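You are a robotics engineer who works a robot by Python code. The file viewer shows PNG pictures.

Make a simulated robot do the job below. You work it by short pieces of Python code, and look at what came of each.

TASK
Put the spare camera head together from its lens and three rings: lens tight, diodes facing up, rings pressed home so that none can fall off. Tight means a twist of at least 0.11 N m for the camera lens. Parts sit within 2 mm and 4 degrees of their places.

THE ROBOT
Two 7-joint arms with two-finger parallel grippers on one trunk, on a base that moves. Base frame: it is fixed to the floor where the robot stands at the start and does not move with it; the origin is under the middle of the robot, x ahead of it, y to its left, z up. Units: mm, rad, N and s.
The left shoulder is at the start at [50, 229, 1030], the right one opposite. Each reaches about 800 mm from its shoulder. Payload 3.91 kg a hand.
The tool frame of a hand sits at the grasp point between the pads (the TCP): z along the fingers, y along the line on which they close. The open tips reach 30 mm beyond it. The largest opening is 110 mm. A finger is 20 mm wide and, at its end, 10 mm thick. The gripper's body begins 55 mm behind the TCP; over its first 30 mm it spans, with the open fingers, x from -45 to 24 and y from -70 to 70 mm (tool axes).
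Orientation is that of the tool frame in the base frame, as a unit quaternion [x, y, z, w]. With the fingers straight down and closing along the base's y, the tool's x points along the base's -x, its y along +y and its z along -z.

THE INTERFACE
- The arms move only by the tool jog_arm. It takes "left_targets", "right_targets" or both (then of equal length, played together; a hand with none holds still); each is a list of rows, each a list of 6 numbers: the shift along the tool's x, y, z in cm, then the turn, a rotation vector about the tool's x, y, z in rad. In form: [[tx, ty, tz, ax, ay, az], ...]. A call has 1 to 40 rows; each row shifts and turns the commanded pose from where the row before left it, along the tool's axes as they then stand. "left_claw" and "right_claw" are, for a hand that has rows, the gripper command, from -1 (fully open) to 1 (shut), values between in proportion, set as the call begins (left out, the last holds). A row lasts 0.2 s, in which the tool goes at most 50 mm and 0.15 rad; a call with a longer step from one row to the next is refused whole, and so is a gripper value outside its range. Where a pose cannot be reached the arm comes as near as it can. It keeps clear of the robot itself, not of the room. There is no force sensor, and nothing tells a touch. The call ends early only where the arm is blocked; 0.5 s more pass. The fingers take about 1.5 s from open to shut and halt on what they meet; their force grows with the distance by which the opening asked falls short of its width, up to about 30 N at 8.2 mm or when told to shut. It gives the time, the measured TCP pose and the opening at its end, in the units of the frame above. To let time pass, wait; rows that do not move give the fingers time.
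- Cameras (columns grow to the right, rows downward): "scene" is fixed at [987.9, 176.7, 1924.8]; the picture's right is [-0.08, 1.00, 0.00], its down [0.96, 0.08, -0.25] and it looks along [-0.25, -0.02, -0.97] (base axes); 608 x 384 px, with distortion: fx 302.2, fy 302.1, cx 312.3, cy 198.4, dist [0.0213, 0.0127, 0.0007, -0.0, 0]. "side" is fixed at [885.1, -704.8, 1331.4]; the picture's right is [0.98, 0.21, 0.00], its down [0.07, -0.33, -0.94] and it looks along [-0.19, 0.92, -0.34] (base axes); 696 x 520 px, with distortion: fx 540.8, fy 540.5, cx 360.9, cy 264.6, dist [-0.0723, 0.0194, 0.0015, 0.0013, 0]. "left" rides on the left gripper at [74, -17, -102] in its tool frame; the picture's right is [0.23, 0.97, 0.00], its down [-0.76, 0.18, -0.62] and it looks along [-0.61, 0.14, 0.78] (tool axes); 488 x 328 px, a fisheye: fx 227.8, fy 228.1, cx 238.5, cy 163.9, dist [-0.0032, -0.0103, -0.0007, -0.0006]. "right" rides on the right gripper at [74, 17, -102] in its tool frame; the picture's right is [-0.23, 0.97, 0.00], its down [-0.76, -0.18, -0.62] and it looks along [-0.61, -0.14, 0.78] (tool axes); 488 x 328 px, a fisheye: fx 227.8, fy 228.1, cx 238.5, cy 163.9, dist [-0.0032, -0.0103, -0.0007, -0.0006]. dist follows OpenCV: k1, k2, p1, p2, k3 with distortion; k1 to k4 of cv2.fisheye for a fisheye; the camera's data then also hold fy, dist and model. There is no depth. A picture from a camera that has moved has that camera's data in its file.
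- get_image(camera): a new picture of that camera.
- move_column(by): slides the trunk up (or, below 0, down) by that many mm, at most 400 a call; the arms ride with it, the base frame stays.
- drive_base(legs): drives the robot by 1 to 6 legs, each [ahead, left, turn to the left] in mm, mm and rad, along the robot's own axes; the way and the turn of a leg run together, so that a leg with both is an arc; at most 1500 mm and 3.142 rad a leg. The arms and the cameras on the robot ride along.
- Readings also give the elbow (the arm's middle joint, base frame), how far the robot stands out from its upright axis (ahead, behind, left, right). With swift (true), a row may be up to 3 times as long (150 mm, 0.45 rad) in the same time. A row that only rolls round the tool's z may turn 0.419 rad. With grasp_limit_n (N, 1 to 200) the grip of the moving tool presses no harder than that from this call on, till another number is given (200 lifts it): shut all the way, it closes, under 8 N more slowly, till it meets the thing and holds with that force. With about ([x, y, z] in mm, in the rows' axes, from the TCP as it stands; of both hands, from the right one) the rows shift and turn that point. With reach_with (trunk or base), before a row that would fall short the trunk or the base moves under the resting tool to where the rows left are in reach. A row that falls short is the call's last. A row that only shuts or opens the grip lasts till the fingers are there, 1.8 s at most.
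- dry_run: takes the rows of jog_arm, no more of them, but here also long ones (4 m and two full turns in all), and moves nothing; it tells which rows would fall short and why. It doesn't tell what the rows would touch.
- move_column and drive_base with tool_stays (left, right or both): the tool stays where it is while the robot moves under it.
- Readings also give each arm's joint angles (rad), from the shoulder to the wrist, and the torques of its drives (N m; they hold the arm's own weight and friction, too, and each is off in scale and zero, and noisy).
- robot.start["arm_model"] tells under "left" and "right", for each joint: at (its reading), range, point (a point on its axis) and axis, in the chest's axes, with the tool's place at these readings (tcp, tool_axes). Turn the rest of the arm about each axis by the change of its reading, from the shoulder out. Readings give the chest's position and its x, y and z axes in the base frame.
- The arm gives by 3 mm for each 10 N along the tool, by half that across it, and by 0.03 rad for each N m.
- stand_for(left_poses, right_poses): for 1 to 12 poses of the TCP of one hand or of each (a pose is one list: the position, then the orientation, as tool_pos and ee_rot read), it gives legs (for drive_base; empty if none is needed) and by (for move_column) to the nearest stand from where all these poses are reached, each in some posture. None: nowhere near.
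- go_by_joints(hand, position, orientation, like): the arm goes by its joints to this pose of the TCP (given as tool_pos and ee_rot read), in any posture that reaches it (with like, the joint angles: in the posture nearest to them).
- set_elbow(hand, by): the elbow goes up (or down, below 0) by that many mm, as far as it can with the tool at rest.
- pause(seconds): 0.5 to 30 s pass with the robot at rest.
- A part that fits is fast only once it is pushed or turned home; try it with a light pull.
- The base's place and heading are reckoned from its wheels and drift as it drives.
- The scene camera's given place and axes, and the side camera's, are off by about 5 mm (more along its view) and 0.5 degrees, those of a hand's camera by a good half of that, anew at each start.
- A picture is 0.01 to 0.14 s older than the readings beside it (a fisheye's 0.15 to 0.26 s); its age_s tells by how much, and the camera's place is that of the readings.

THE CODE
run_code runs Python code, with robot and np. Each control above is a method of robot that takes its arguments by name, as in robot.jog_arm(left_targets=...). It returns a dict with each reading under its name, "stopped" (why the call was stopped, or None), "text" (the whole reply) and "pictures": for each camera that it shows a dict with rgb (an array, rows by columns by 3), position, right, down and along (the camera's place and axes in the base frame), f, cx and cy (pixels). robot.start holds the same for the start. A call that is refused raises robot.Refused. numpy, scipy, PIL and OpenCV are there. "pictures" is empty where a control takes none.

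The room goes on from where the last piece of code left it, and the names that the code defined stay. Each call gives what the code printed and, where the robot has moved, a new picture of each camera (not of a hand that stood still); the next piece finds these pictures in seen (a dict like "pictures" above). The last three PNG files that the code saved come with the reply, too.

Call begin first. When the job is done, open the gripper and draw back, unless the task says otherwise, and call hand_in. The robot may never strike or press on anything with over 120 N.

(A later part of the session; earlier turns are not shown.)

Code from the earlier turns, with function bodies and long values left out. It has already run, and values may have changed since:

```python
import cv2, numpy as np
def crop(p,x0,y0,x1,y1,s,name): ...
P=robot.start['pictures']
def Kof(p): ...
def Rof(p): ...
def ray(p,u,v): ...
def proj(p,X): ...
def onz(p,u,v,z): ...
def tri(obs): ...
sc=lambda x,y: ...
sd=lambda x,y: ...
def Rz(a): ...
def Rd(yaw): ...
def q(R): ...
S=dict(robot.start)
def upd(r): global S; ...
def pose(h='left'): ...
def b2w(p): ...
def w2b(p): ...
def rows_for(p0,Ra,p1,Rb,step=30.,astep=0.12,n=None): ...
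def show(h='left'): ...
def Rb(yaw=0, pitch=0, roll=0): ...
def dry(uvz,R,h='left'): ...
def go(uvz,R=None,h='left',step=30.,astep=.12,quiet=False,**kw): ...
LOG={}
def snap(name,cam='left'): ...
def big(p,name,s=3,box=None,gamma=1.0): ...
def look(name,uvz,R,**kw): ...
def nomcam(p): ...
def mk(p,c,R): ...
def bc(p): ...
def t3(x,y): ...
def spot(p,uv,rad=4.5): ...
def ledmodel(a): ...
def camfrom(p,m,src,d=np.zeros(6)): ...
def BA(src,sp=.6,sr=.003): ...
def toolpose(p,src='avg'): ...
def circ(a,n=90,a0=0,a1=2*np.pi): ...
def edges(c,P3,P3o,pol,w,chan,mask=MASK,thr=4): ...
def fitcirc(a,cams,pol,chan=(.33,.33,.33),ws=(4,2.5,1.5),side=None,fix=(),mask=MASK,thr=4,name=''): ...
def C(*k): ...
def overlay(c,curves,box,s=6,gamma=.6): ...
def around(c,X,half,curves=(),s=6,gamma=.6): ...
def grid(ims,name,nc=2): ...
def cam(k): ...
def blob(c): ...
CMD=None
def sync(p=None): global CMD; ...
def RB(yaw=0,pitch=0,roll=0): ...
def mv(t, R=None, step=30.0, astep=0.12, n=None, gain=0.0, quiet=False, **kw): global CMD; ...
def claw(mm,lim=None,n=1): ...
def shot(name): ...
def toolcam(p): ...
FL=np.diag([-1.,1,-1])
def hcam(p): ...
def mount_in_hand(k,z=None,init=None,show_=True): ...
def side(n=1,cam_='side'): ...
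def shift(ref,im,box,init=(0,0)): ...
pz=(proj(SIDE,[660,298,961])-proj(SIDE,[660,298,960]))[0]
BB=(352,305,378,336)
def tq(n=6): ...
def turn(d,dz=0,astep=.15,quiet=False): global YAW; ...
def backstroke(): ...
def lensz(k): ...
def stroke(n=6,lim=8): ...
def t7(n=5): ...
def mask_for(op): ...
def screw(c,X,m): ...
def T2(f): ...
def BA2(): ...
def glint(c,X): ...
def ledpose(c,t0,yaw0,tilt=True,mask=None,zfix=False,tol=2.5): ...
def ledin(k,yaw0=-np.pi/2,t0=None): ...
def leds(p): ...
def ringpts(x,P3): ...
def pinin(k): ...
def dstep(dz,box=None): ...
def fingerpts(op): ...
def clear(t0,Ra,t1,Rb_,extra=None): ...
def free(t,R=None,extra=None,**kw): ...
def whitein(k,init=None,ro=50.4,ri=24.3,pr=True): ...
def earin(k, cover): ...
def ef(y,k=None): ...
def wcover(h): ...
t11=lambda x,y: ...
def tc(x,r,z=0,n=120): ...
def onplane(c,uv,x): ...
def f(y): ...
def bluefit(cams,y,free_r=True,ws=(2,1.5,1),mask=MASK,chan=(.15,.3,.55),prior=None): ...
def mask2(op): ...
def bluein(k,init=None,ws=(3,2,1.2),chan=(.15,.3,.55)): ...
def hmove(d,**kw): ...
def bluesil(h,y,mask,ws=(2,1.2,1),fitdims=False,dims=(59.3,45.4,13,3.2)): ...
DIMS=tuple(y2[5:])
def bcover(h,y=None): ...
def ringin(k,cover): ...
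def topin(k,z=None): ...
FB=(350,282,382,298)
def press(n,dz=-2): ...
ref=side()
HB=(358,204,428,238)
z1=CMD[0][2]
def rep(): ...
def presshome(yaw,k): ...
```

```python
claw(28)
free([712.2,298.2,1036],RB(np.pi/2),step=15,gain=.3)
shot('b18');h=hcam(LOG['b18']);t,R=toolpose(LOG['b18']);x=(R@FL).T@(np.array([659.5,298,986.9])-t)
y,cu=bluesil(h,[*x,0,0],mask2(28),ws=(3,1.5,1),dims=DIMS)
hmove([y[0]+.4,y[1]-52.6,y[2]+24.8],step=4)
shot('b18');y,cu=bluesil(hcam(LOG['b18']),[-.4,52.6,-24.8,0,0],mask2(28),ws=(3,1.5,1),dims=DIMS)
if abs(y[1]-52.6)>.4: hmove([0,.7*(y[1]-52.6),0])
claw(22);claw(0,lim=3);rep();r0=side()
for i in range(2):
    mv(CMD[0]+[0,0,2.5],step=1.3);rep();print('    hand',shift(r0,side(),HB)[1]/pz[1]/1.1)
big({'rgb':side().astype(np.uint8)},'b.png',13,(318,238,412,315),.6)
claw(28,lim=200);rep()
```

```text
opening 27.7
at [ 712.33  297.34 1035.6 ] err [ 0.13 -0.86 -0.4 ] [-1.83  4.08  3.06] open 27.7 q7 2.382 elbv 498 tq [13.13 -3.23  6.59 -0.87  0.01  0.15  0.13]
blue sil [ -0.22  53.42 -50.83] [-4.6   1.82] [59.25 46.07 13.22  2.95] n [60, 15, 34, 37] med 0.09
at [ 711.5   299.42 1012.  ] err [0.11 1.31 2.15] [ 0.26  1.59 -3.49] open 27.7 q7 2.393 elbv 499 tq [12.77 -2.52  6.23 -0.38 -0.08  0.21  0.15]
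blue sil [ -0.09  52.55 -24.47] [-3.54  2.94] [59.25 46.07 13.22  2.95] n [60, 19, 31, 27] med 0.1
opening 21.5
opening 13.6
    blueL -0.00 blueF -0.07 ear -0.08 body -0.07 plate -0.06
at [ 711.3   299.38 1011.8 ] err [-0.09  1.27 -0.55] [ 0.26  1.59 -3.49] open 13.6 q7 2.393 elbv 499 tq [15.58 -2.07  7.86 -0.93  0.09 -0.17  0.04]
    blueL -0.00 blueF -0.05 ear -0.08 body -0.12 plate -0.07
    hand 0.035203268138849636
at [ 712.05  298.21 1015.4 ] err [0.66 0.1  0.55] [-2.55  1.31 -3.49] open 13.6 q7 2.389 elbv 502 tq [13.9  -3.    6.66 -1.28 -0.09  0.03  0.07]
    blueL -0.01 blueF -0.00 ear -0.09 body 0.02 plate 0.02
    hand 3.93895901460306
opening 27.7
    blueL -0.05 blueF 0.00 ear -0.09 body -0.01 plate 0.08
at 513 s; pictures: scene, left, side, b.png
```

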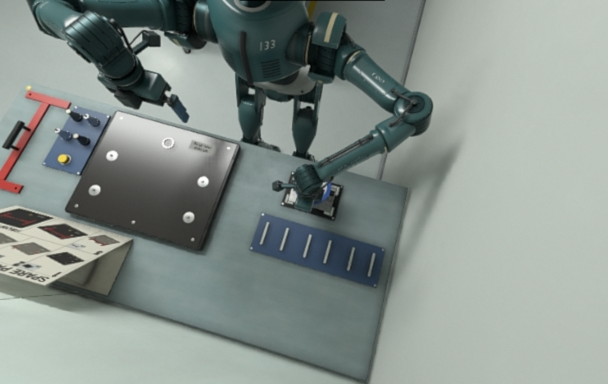

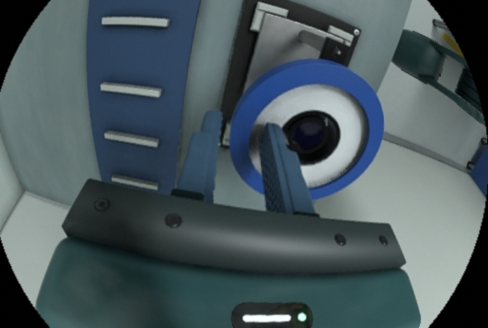

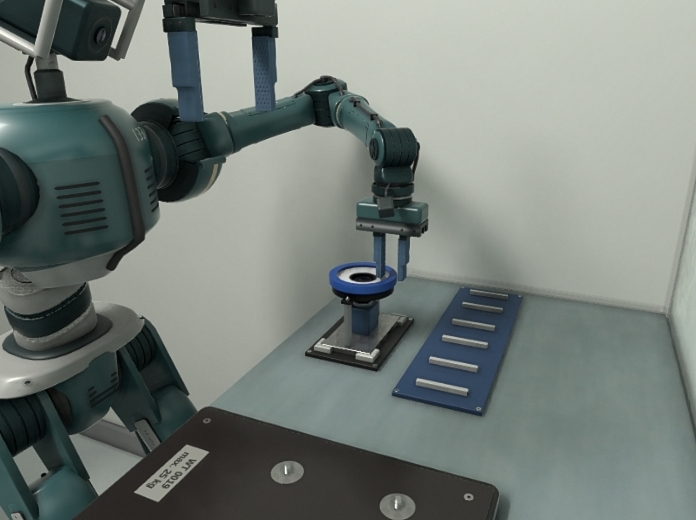

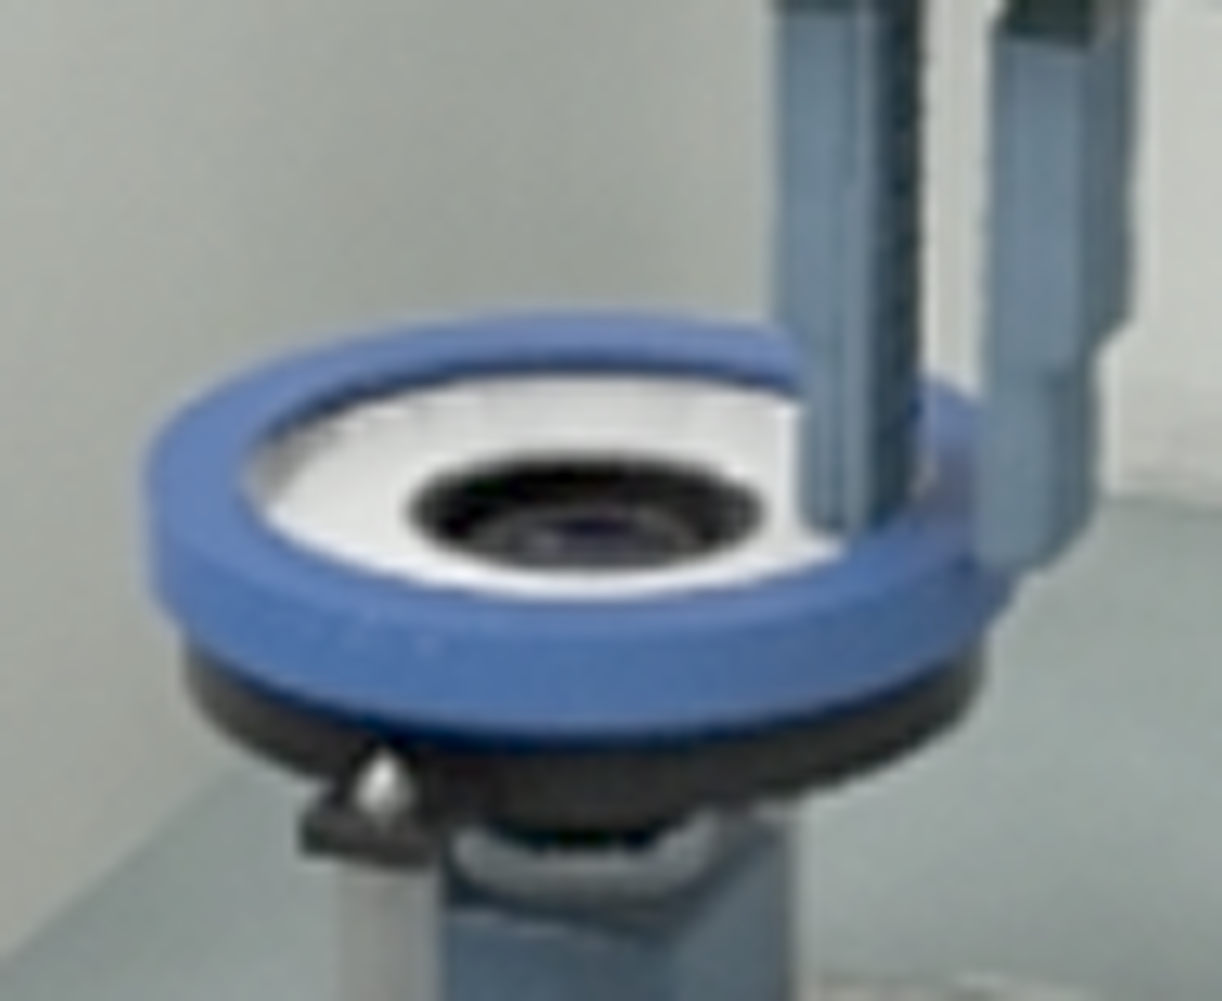

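```python
mv(CMD[0]+[0,0,22],step=6)
free([660.2,297.9,1036],RB(np.pi/2),step=15)
claw(60)
y,cu=topin('f1')
hmove([y[0],y[1]-.4,y[2]-7+33],step=4)
for i in range(6):
    r=mv(CMD[0]+[0,0,-2.4],step=1.2)
    if r.get('stopped'): break
rep();snap('f2')
mv([*CMD[0][:2],1036],step=4);rep()
presshome(np.pi/2,'f3')
```

```text
at [ 713.21  298.54 1037.9 ] err [1.81 0.43 1.05] [-2.27 -1.51 -3.49] open 27.7 q7 2.379 elbv 502 tq [13.38 -3.38  6.45 -1.15  0.05  0.07  0.11]
at [ 660.35  298.54 1037.4 ] err [0.15 0.64 1.4 ] [ 0.    0.   -2.57] open 27.7 q7 2.48 elbv 521 tq [11.85 -3.14  6.33 -0.68  0.08  0.05  0.12]
opening 59.7
blue sil [ -0.22   0.8  -50.37] [-5.25  4.65] [59.25 46.07 13.22  2.95] n [57, 5, 19, 40] med 0.11
   bench [659.73 297.94 986.8 ] tilt [-6.71 -3.94]
at [ 659.86  297.93 1012.9 ] err [ 0.01 -0.    0.71] [ 0.    0.   -1.54] open 59.7 q7 2.492 elbv 519 tq [11.47 -2.54  5.99 -0.23 -0.04  0.19  0.13]
at [ 659.21  298.62 1010.  ] err [-0.64  0.68  0.21] [ 0.    0.   -1.54] open 59.7 q7 2.492 elbv 520 tq [11.21 -2.99  5.95 -0.35 -0.04  0.17  0.12]
at [ 659.21  298.62 1009.9 ] err [-0.64  0.68  2.51] [-2.81 -0.28 -1.54] open 59.5 q7 2.494 elbv 520 tq [ 9.11 -3.56  4.89 -0.44 -0.08  0.35  0.13]
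at [ 659.23  298.52 1009.9 ] err [-0.62  0.58  4.91] [ 0.    0.   -1.54] open 59.5 q7 2.492 elbv 520 tq [ 8.04 -2.79  3.93  0.29 -0.04  0.5   0.16]
at [ 659.23  298.52 1009.9 ] err [-0.62  0.58  7.31] [ 0.    0.   -1.54] open 59.5 q7 2.491 elbv 522 tq [ 6.08 -3.78  2.4  -0.58 -0.22  0.86  0.04]
at [ 659.23  298.52 1009.9 ] err [-0.62  0.58  9.71] [ 0.    0.   -1.54] open 59.5 q7 2.491 elbv 522 tq [ 4.26 -3.9   1.42 -0.42 -0.42  1.19  0.06]
at [ 659.23  298.52 1009.9 ] err [-0.62  0.58 12.11] [ 1.55 -1.27 -1.54] open 59.5 q7 2.492 elbv 522 tq [ 2.74 -3.91 -0.52  0.91 -0.23  1.21  0.21]
    blueL -0.47 blueF -0.07 ear -0.12 body -0.02 plate 0.08
at [ 661.    297.86 1035.8 ] err [ 1.14 -0.08 -0.2 ] [-1.27 -1.55 -1.54] open 59.8 q7 2.485 elbv 523 tq [11.56 -2.85  6.06 -0.76  0.01  0.1   0.09]
    blueL -0.15 blueF -0.04 ear -0.10 body 0.05 plate 0.09
at [ 661.08  297.98 1035.6 ] err [ 1.28  0.08 -0.4 ] [-1.27 -1.55 -2.57] open 59.8 q7 2.485 elbv 523 tq [10.95 -3.2   5.95 -0.71 -0.04  0.17  0.11]
opening 94.8
blue sil [ -0.19   0.47 -49.74] [-2.68  5.03] [59.25 46.07 13.22  2.95] n [68, 2, 22, 68] med 0.1
   bench [660.28 297.5  985.87] tilt [-5.46 -3.9 ]
at [ 659.69  297.29 1018.3 ] err [-0.56 -0.44  0.2 ] [ 2.05 -0.65 -1.54] open 94.8 q7 2.494 elbv 524 tq [11.97 -2.55  6.2  -0.57  0.05  0.08  0.08]
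    blueL -0.26 blueF -0.03 ear -0.10 body 0.05 plate 0.09
at [ 660.1   297.27 1016.3 ] err [-0.15 -0.46  0.9 ] [-0.76 -0.93 -1.54] open 94.8 q7 2.494 elbv 523 tq [10.3  -3.44  5.61 -0.63  0.01  0.19  0.06]
    blueL -0.31 blueF -0.04 ear -0.12 body -0.01 plate 0.09
at [ 660.1   297.27 1016.3 ] err [-0.15 -0.46  3.6 ] [ 2.05 -0.65 -1.54] open 94.8 q7 2.494 elbv 523 tq [ 8.36 -3.47  4.33 -0.19 -0.12  0.47  0.12]
    blueL -0.32 blueF -0.03 ear -0.11 body -0.11 plate 0.09
at [ 660.1   297.27 1016.2 ] err [-0.15 -0.46  6.2 ] [ 2.05 -0.65 -1.54] open 94.8 q7 2.494 elbv 523 tq [ 6.13 -3.63  2.76  0.11 -0.15  0.76  0.13]
    blueL -0.34 blueF -0.05 ear -0.13 body -0.03 plate 0.08
at [ 660.12  297.17 1016.2 ] err [-0.13 -0.56  8.9 ] [ 2.34 -3.46 -1.54] open 94.8 q7 2.492 elbv 523 tq [ 4.64 -3.85  1.66  0.15 -0.11  0.93  0.07]
    blueL -0.35 blueF -0.07 ear -0.13 body -0.03 plate 0.08
at [ 660.12  297.17 1016.1 ] err [-0.13 -0.56 11.5 ] [ 2.05 -0.65 -1.54] open 94.8 q7 2.487 elbv 520 tq [ 3.39 -3.38 -0.08  0.9  -0.09  1.3   0.13]
    blueL -0.36 blueF -0.09 ear -0.16 body -0.02 plate 0.07
at [ 660.12  297.17 1016.1 ] err [-0.13 -0.56 14.2 ] [ 3.6  -1.91 -1.54] open 94.8 q7 2.487 elbv 524 tq [ 0.84 -4.29 -0.96  0.78 -0.04  1.42  0.07]
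    blueL -0.37 blueF -0.08 ear -0.16 body 0.00 plate 0.07
at [ 660.08  298.89 1038.1 ] err [-0.17  1.17  2.1 ] [ 2.05 -0.65 -1.54] open 94.8 q7 2.48 elbv 524 tq [11.52 -3.72  6.05 -1.01  0.04  0.09  0.07]
    blueL -0.12 blueF -0.08 ear -0.14 body 0.08 plate 0.06
at 534 s; pictures: scene, left, side
```

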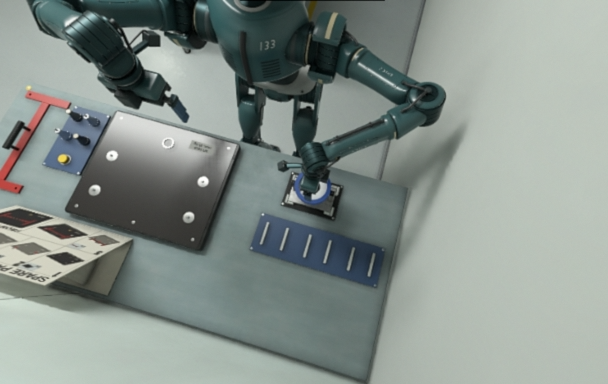

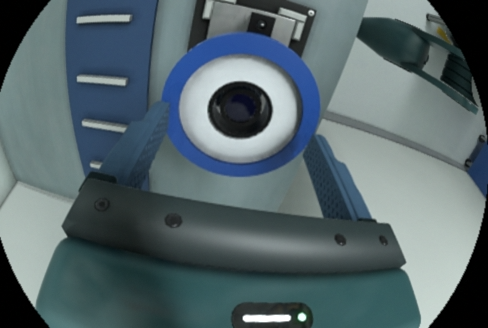

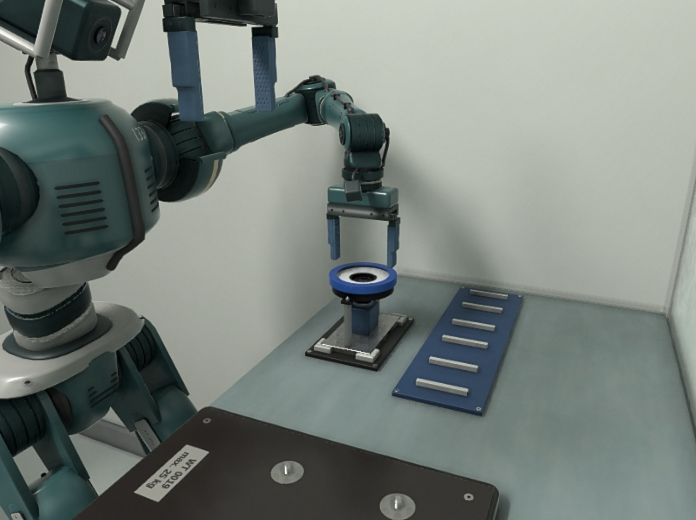

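```python
claw(110)
free([690,298,1065],RB(0),step=15);y,cu=topin('z1')
big(LOG['z1'],'a.png',6,(140,0,360,160),.7)
free([700,260,1200],RB(0),step=20)
upd(robot.pause(seconds=3));rep()
im=side();big({'rgb':im.astype(np.uint8)},'b.png',9,(295,250,425,380),.7)
s0=P['scene']['rgb'].astype(np.float32);s1=side(cam_='scene')
print([ (n,shift(s0,s1,b).round(2)) for n,b in (('pallet',(70,150,130,215)),('buttons',(42,105,105,172)),('red',(2,90,50,190)),('card',(2,210,125,280)),('tray',(248,236,262,256)))])
```

```text
opening 109.8
at [ 690.03  297.62 1066.9 ] err [ 0.03 -0.38  1.9 ] [-0.2   1.99 -2.32] open 109.8 q7 0.853 elbv 513 tq [12.4  -3.46  6.44 -1.11  0.08  0.02  0.08]
blue sil [-29.26   0.66 -80.54] [-6.5   3.76] [59.25 46.07 13.22  2.95] n [44, 0, 0, 73] med 0.09
   bench [660.81 298.31 987.15] tilt [-6.29  5.84]
at [ 699.62  260.38 1201.3 ] err [-0.38  0.38  1.3 ] [-0.2   1.99  1.66] open 109.8 q7 0.874 elbv 471 tq [13.38 -2.84  5.99 -2.16  0.03  0.04  0.05]
    blueL -0.09 blueF -0.09 ear -0.14 body 0.01 plate 0.05
[('pallet', array([ 0., -0.])), ('buttons', array([-0.,  0.])), ('red', array([ 0.  , -0.01])), ('card', array([-0.01, -0.  ])), ('tray', array([0.25, 0.08]))]
at 543 s; pictures: scene, left, side, a.png, b.png
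```

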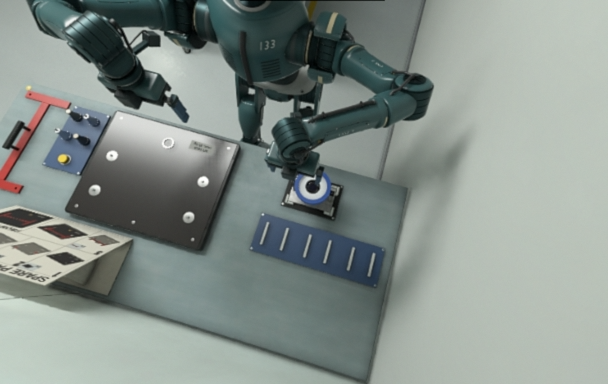

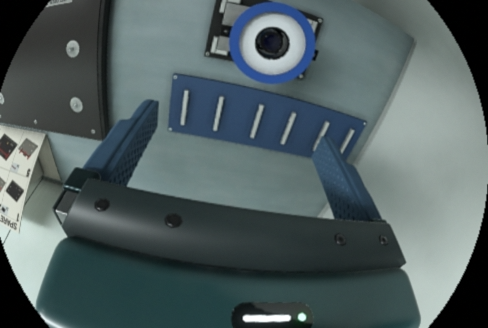

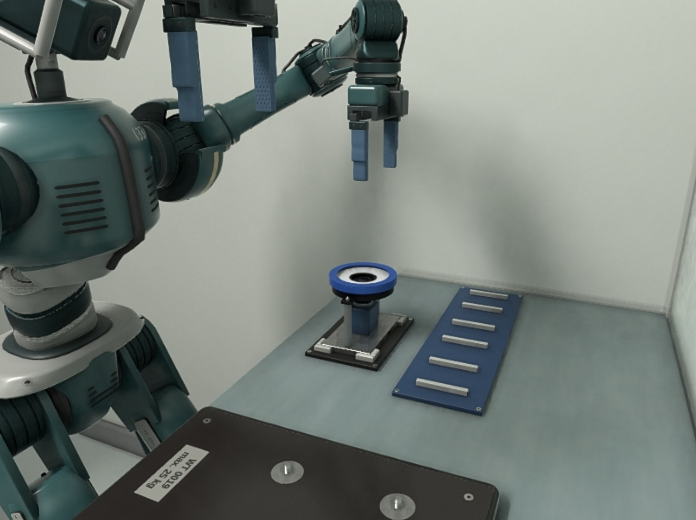

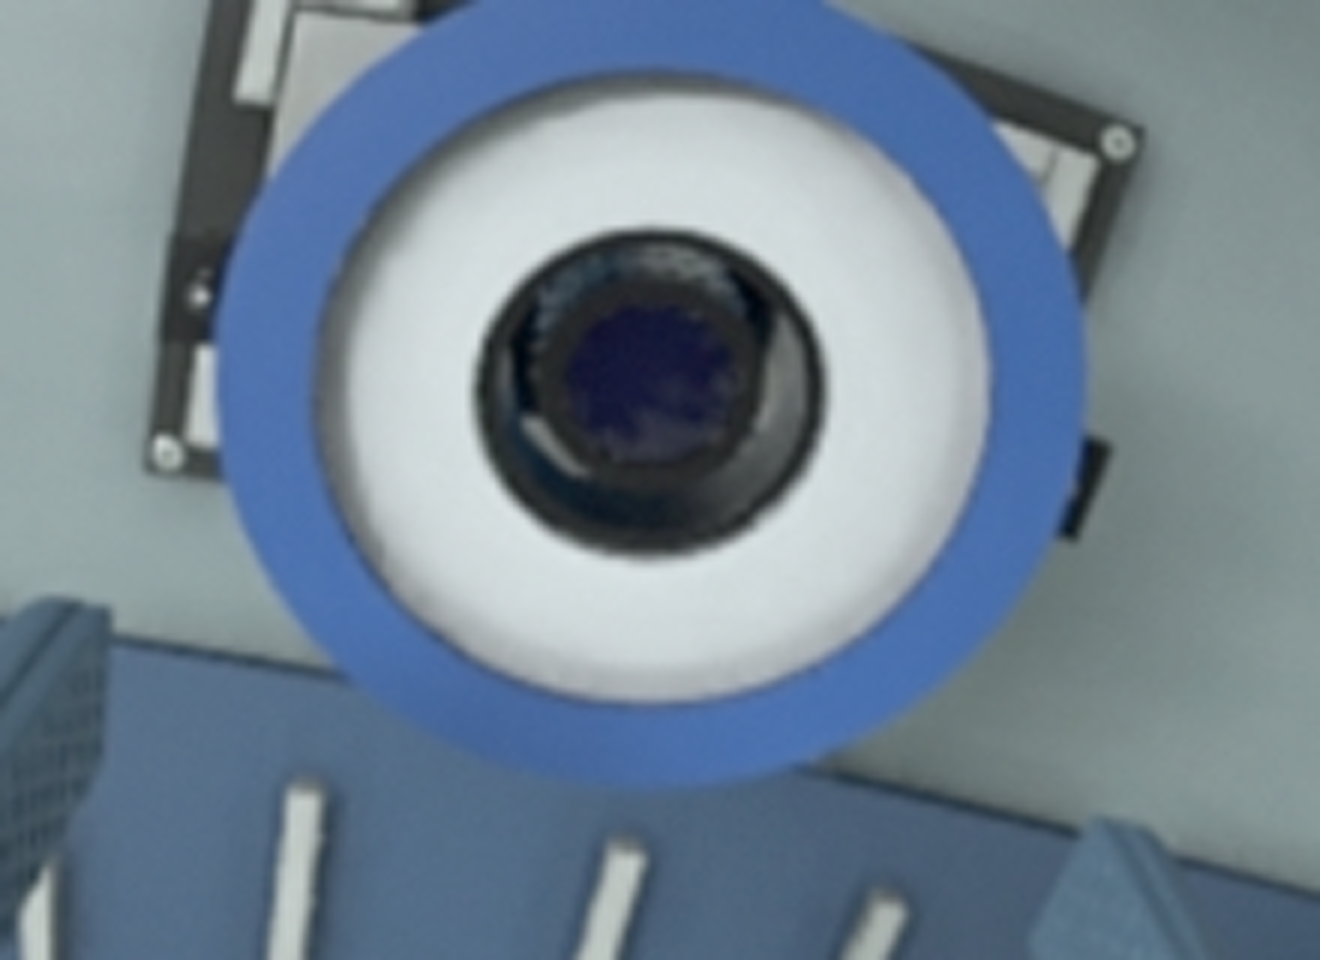

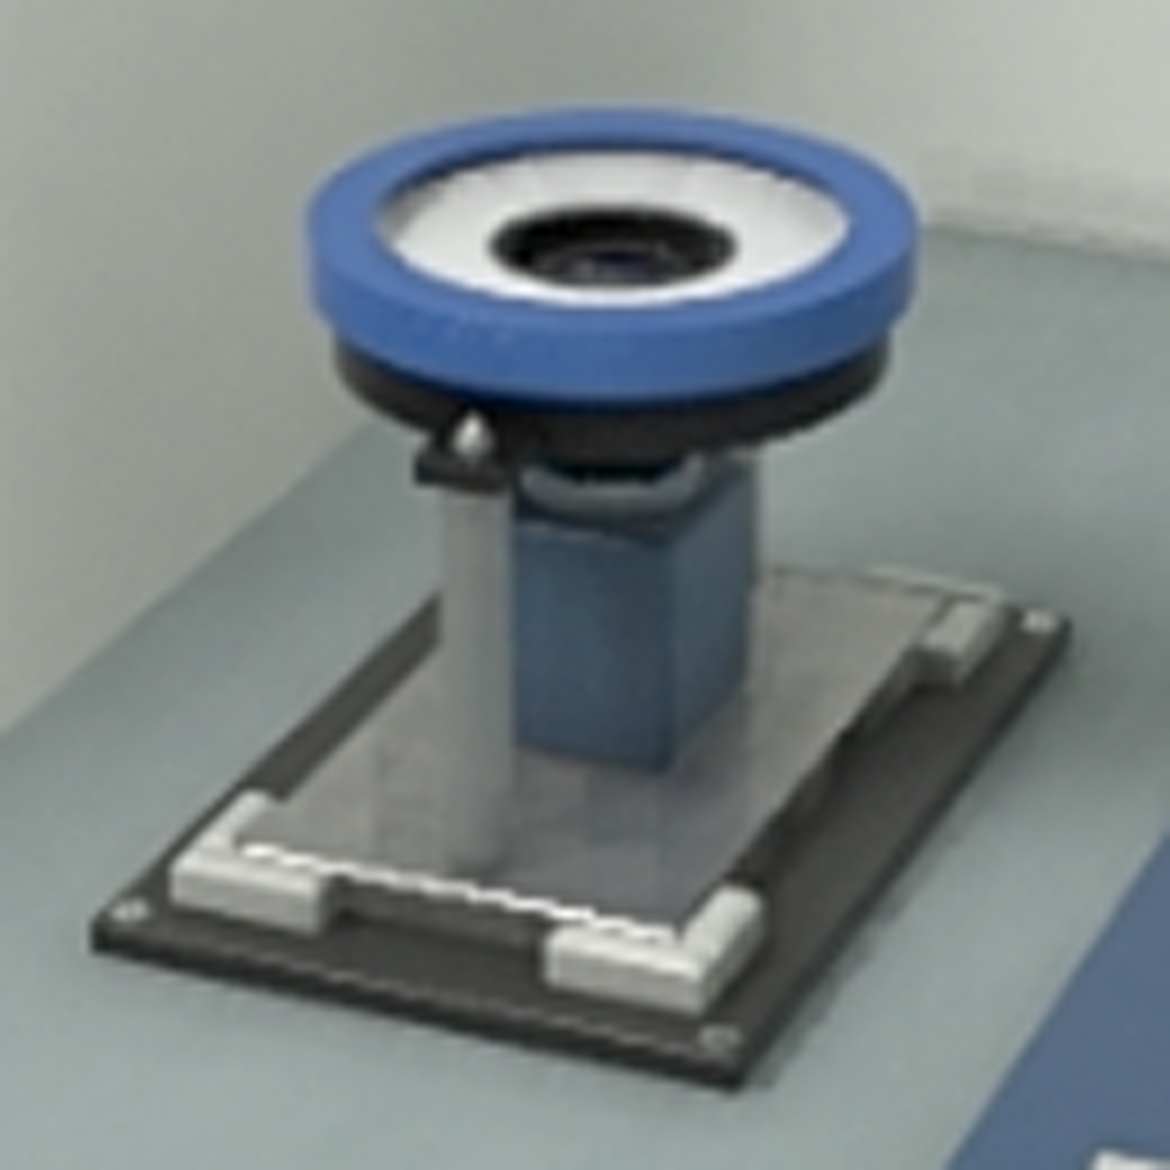

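Request:
hand_in()

```text
Handed in.
```

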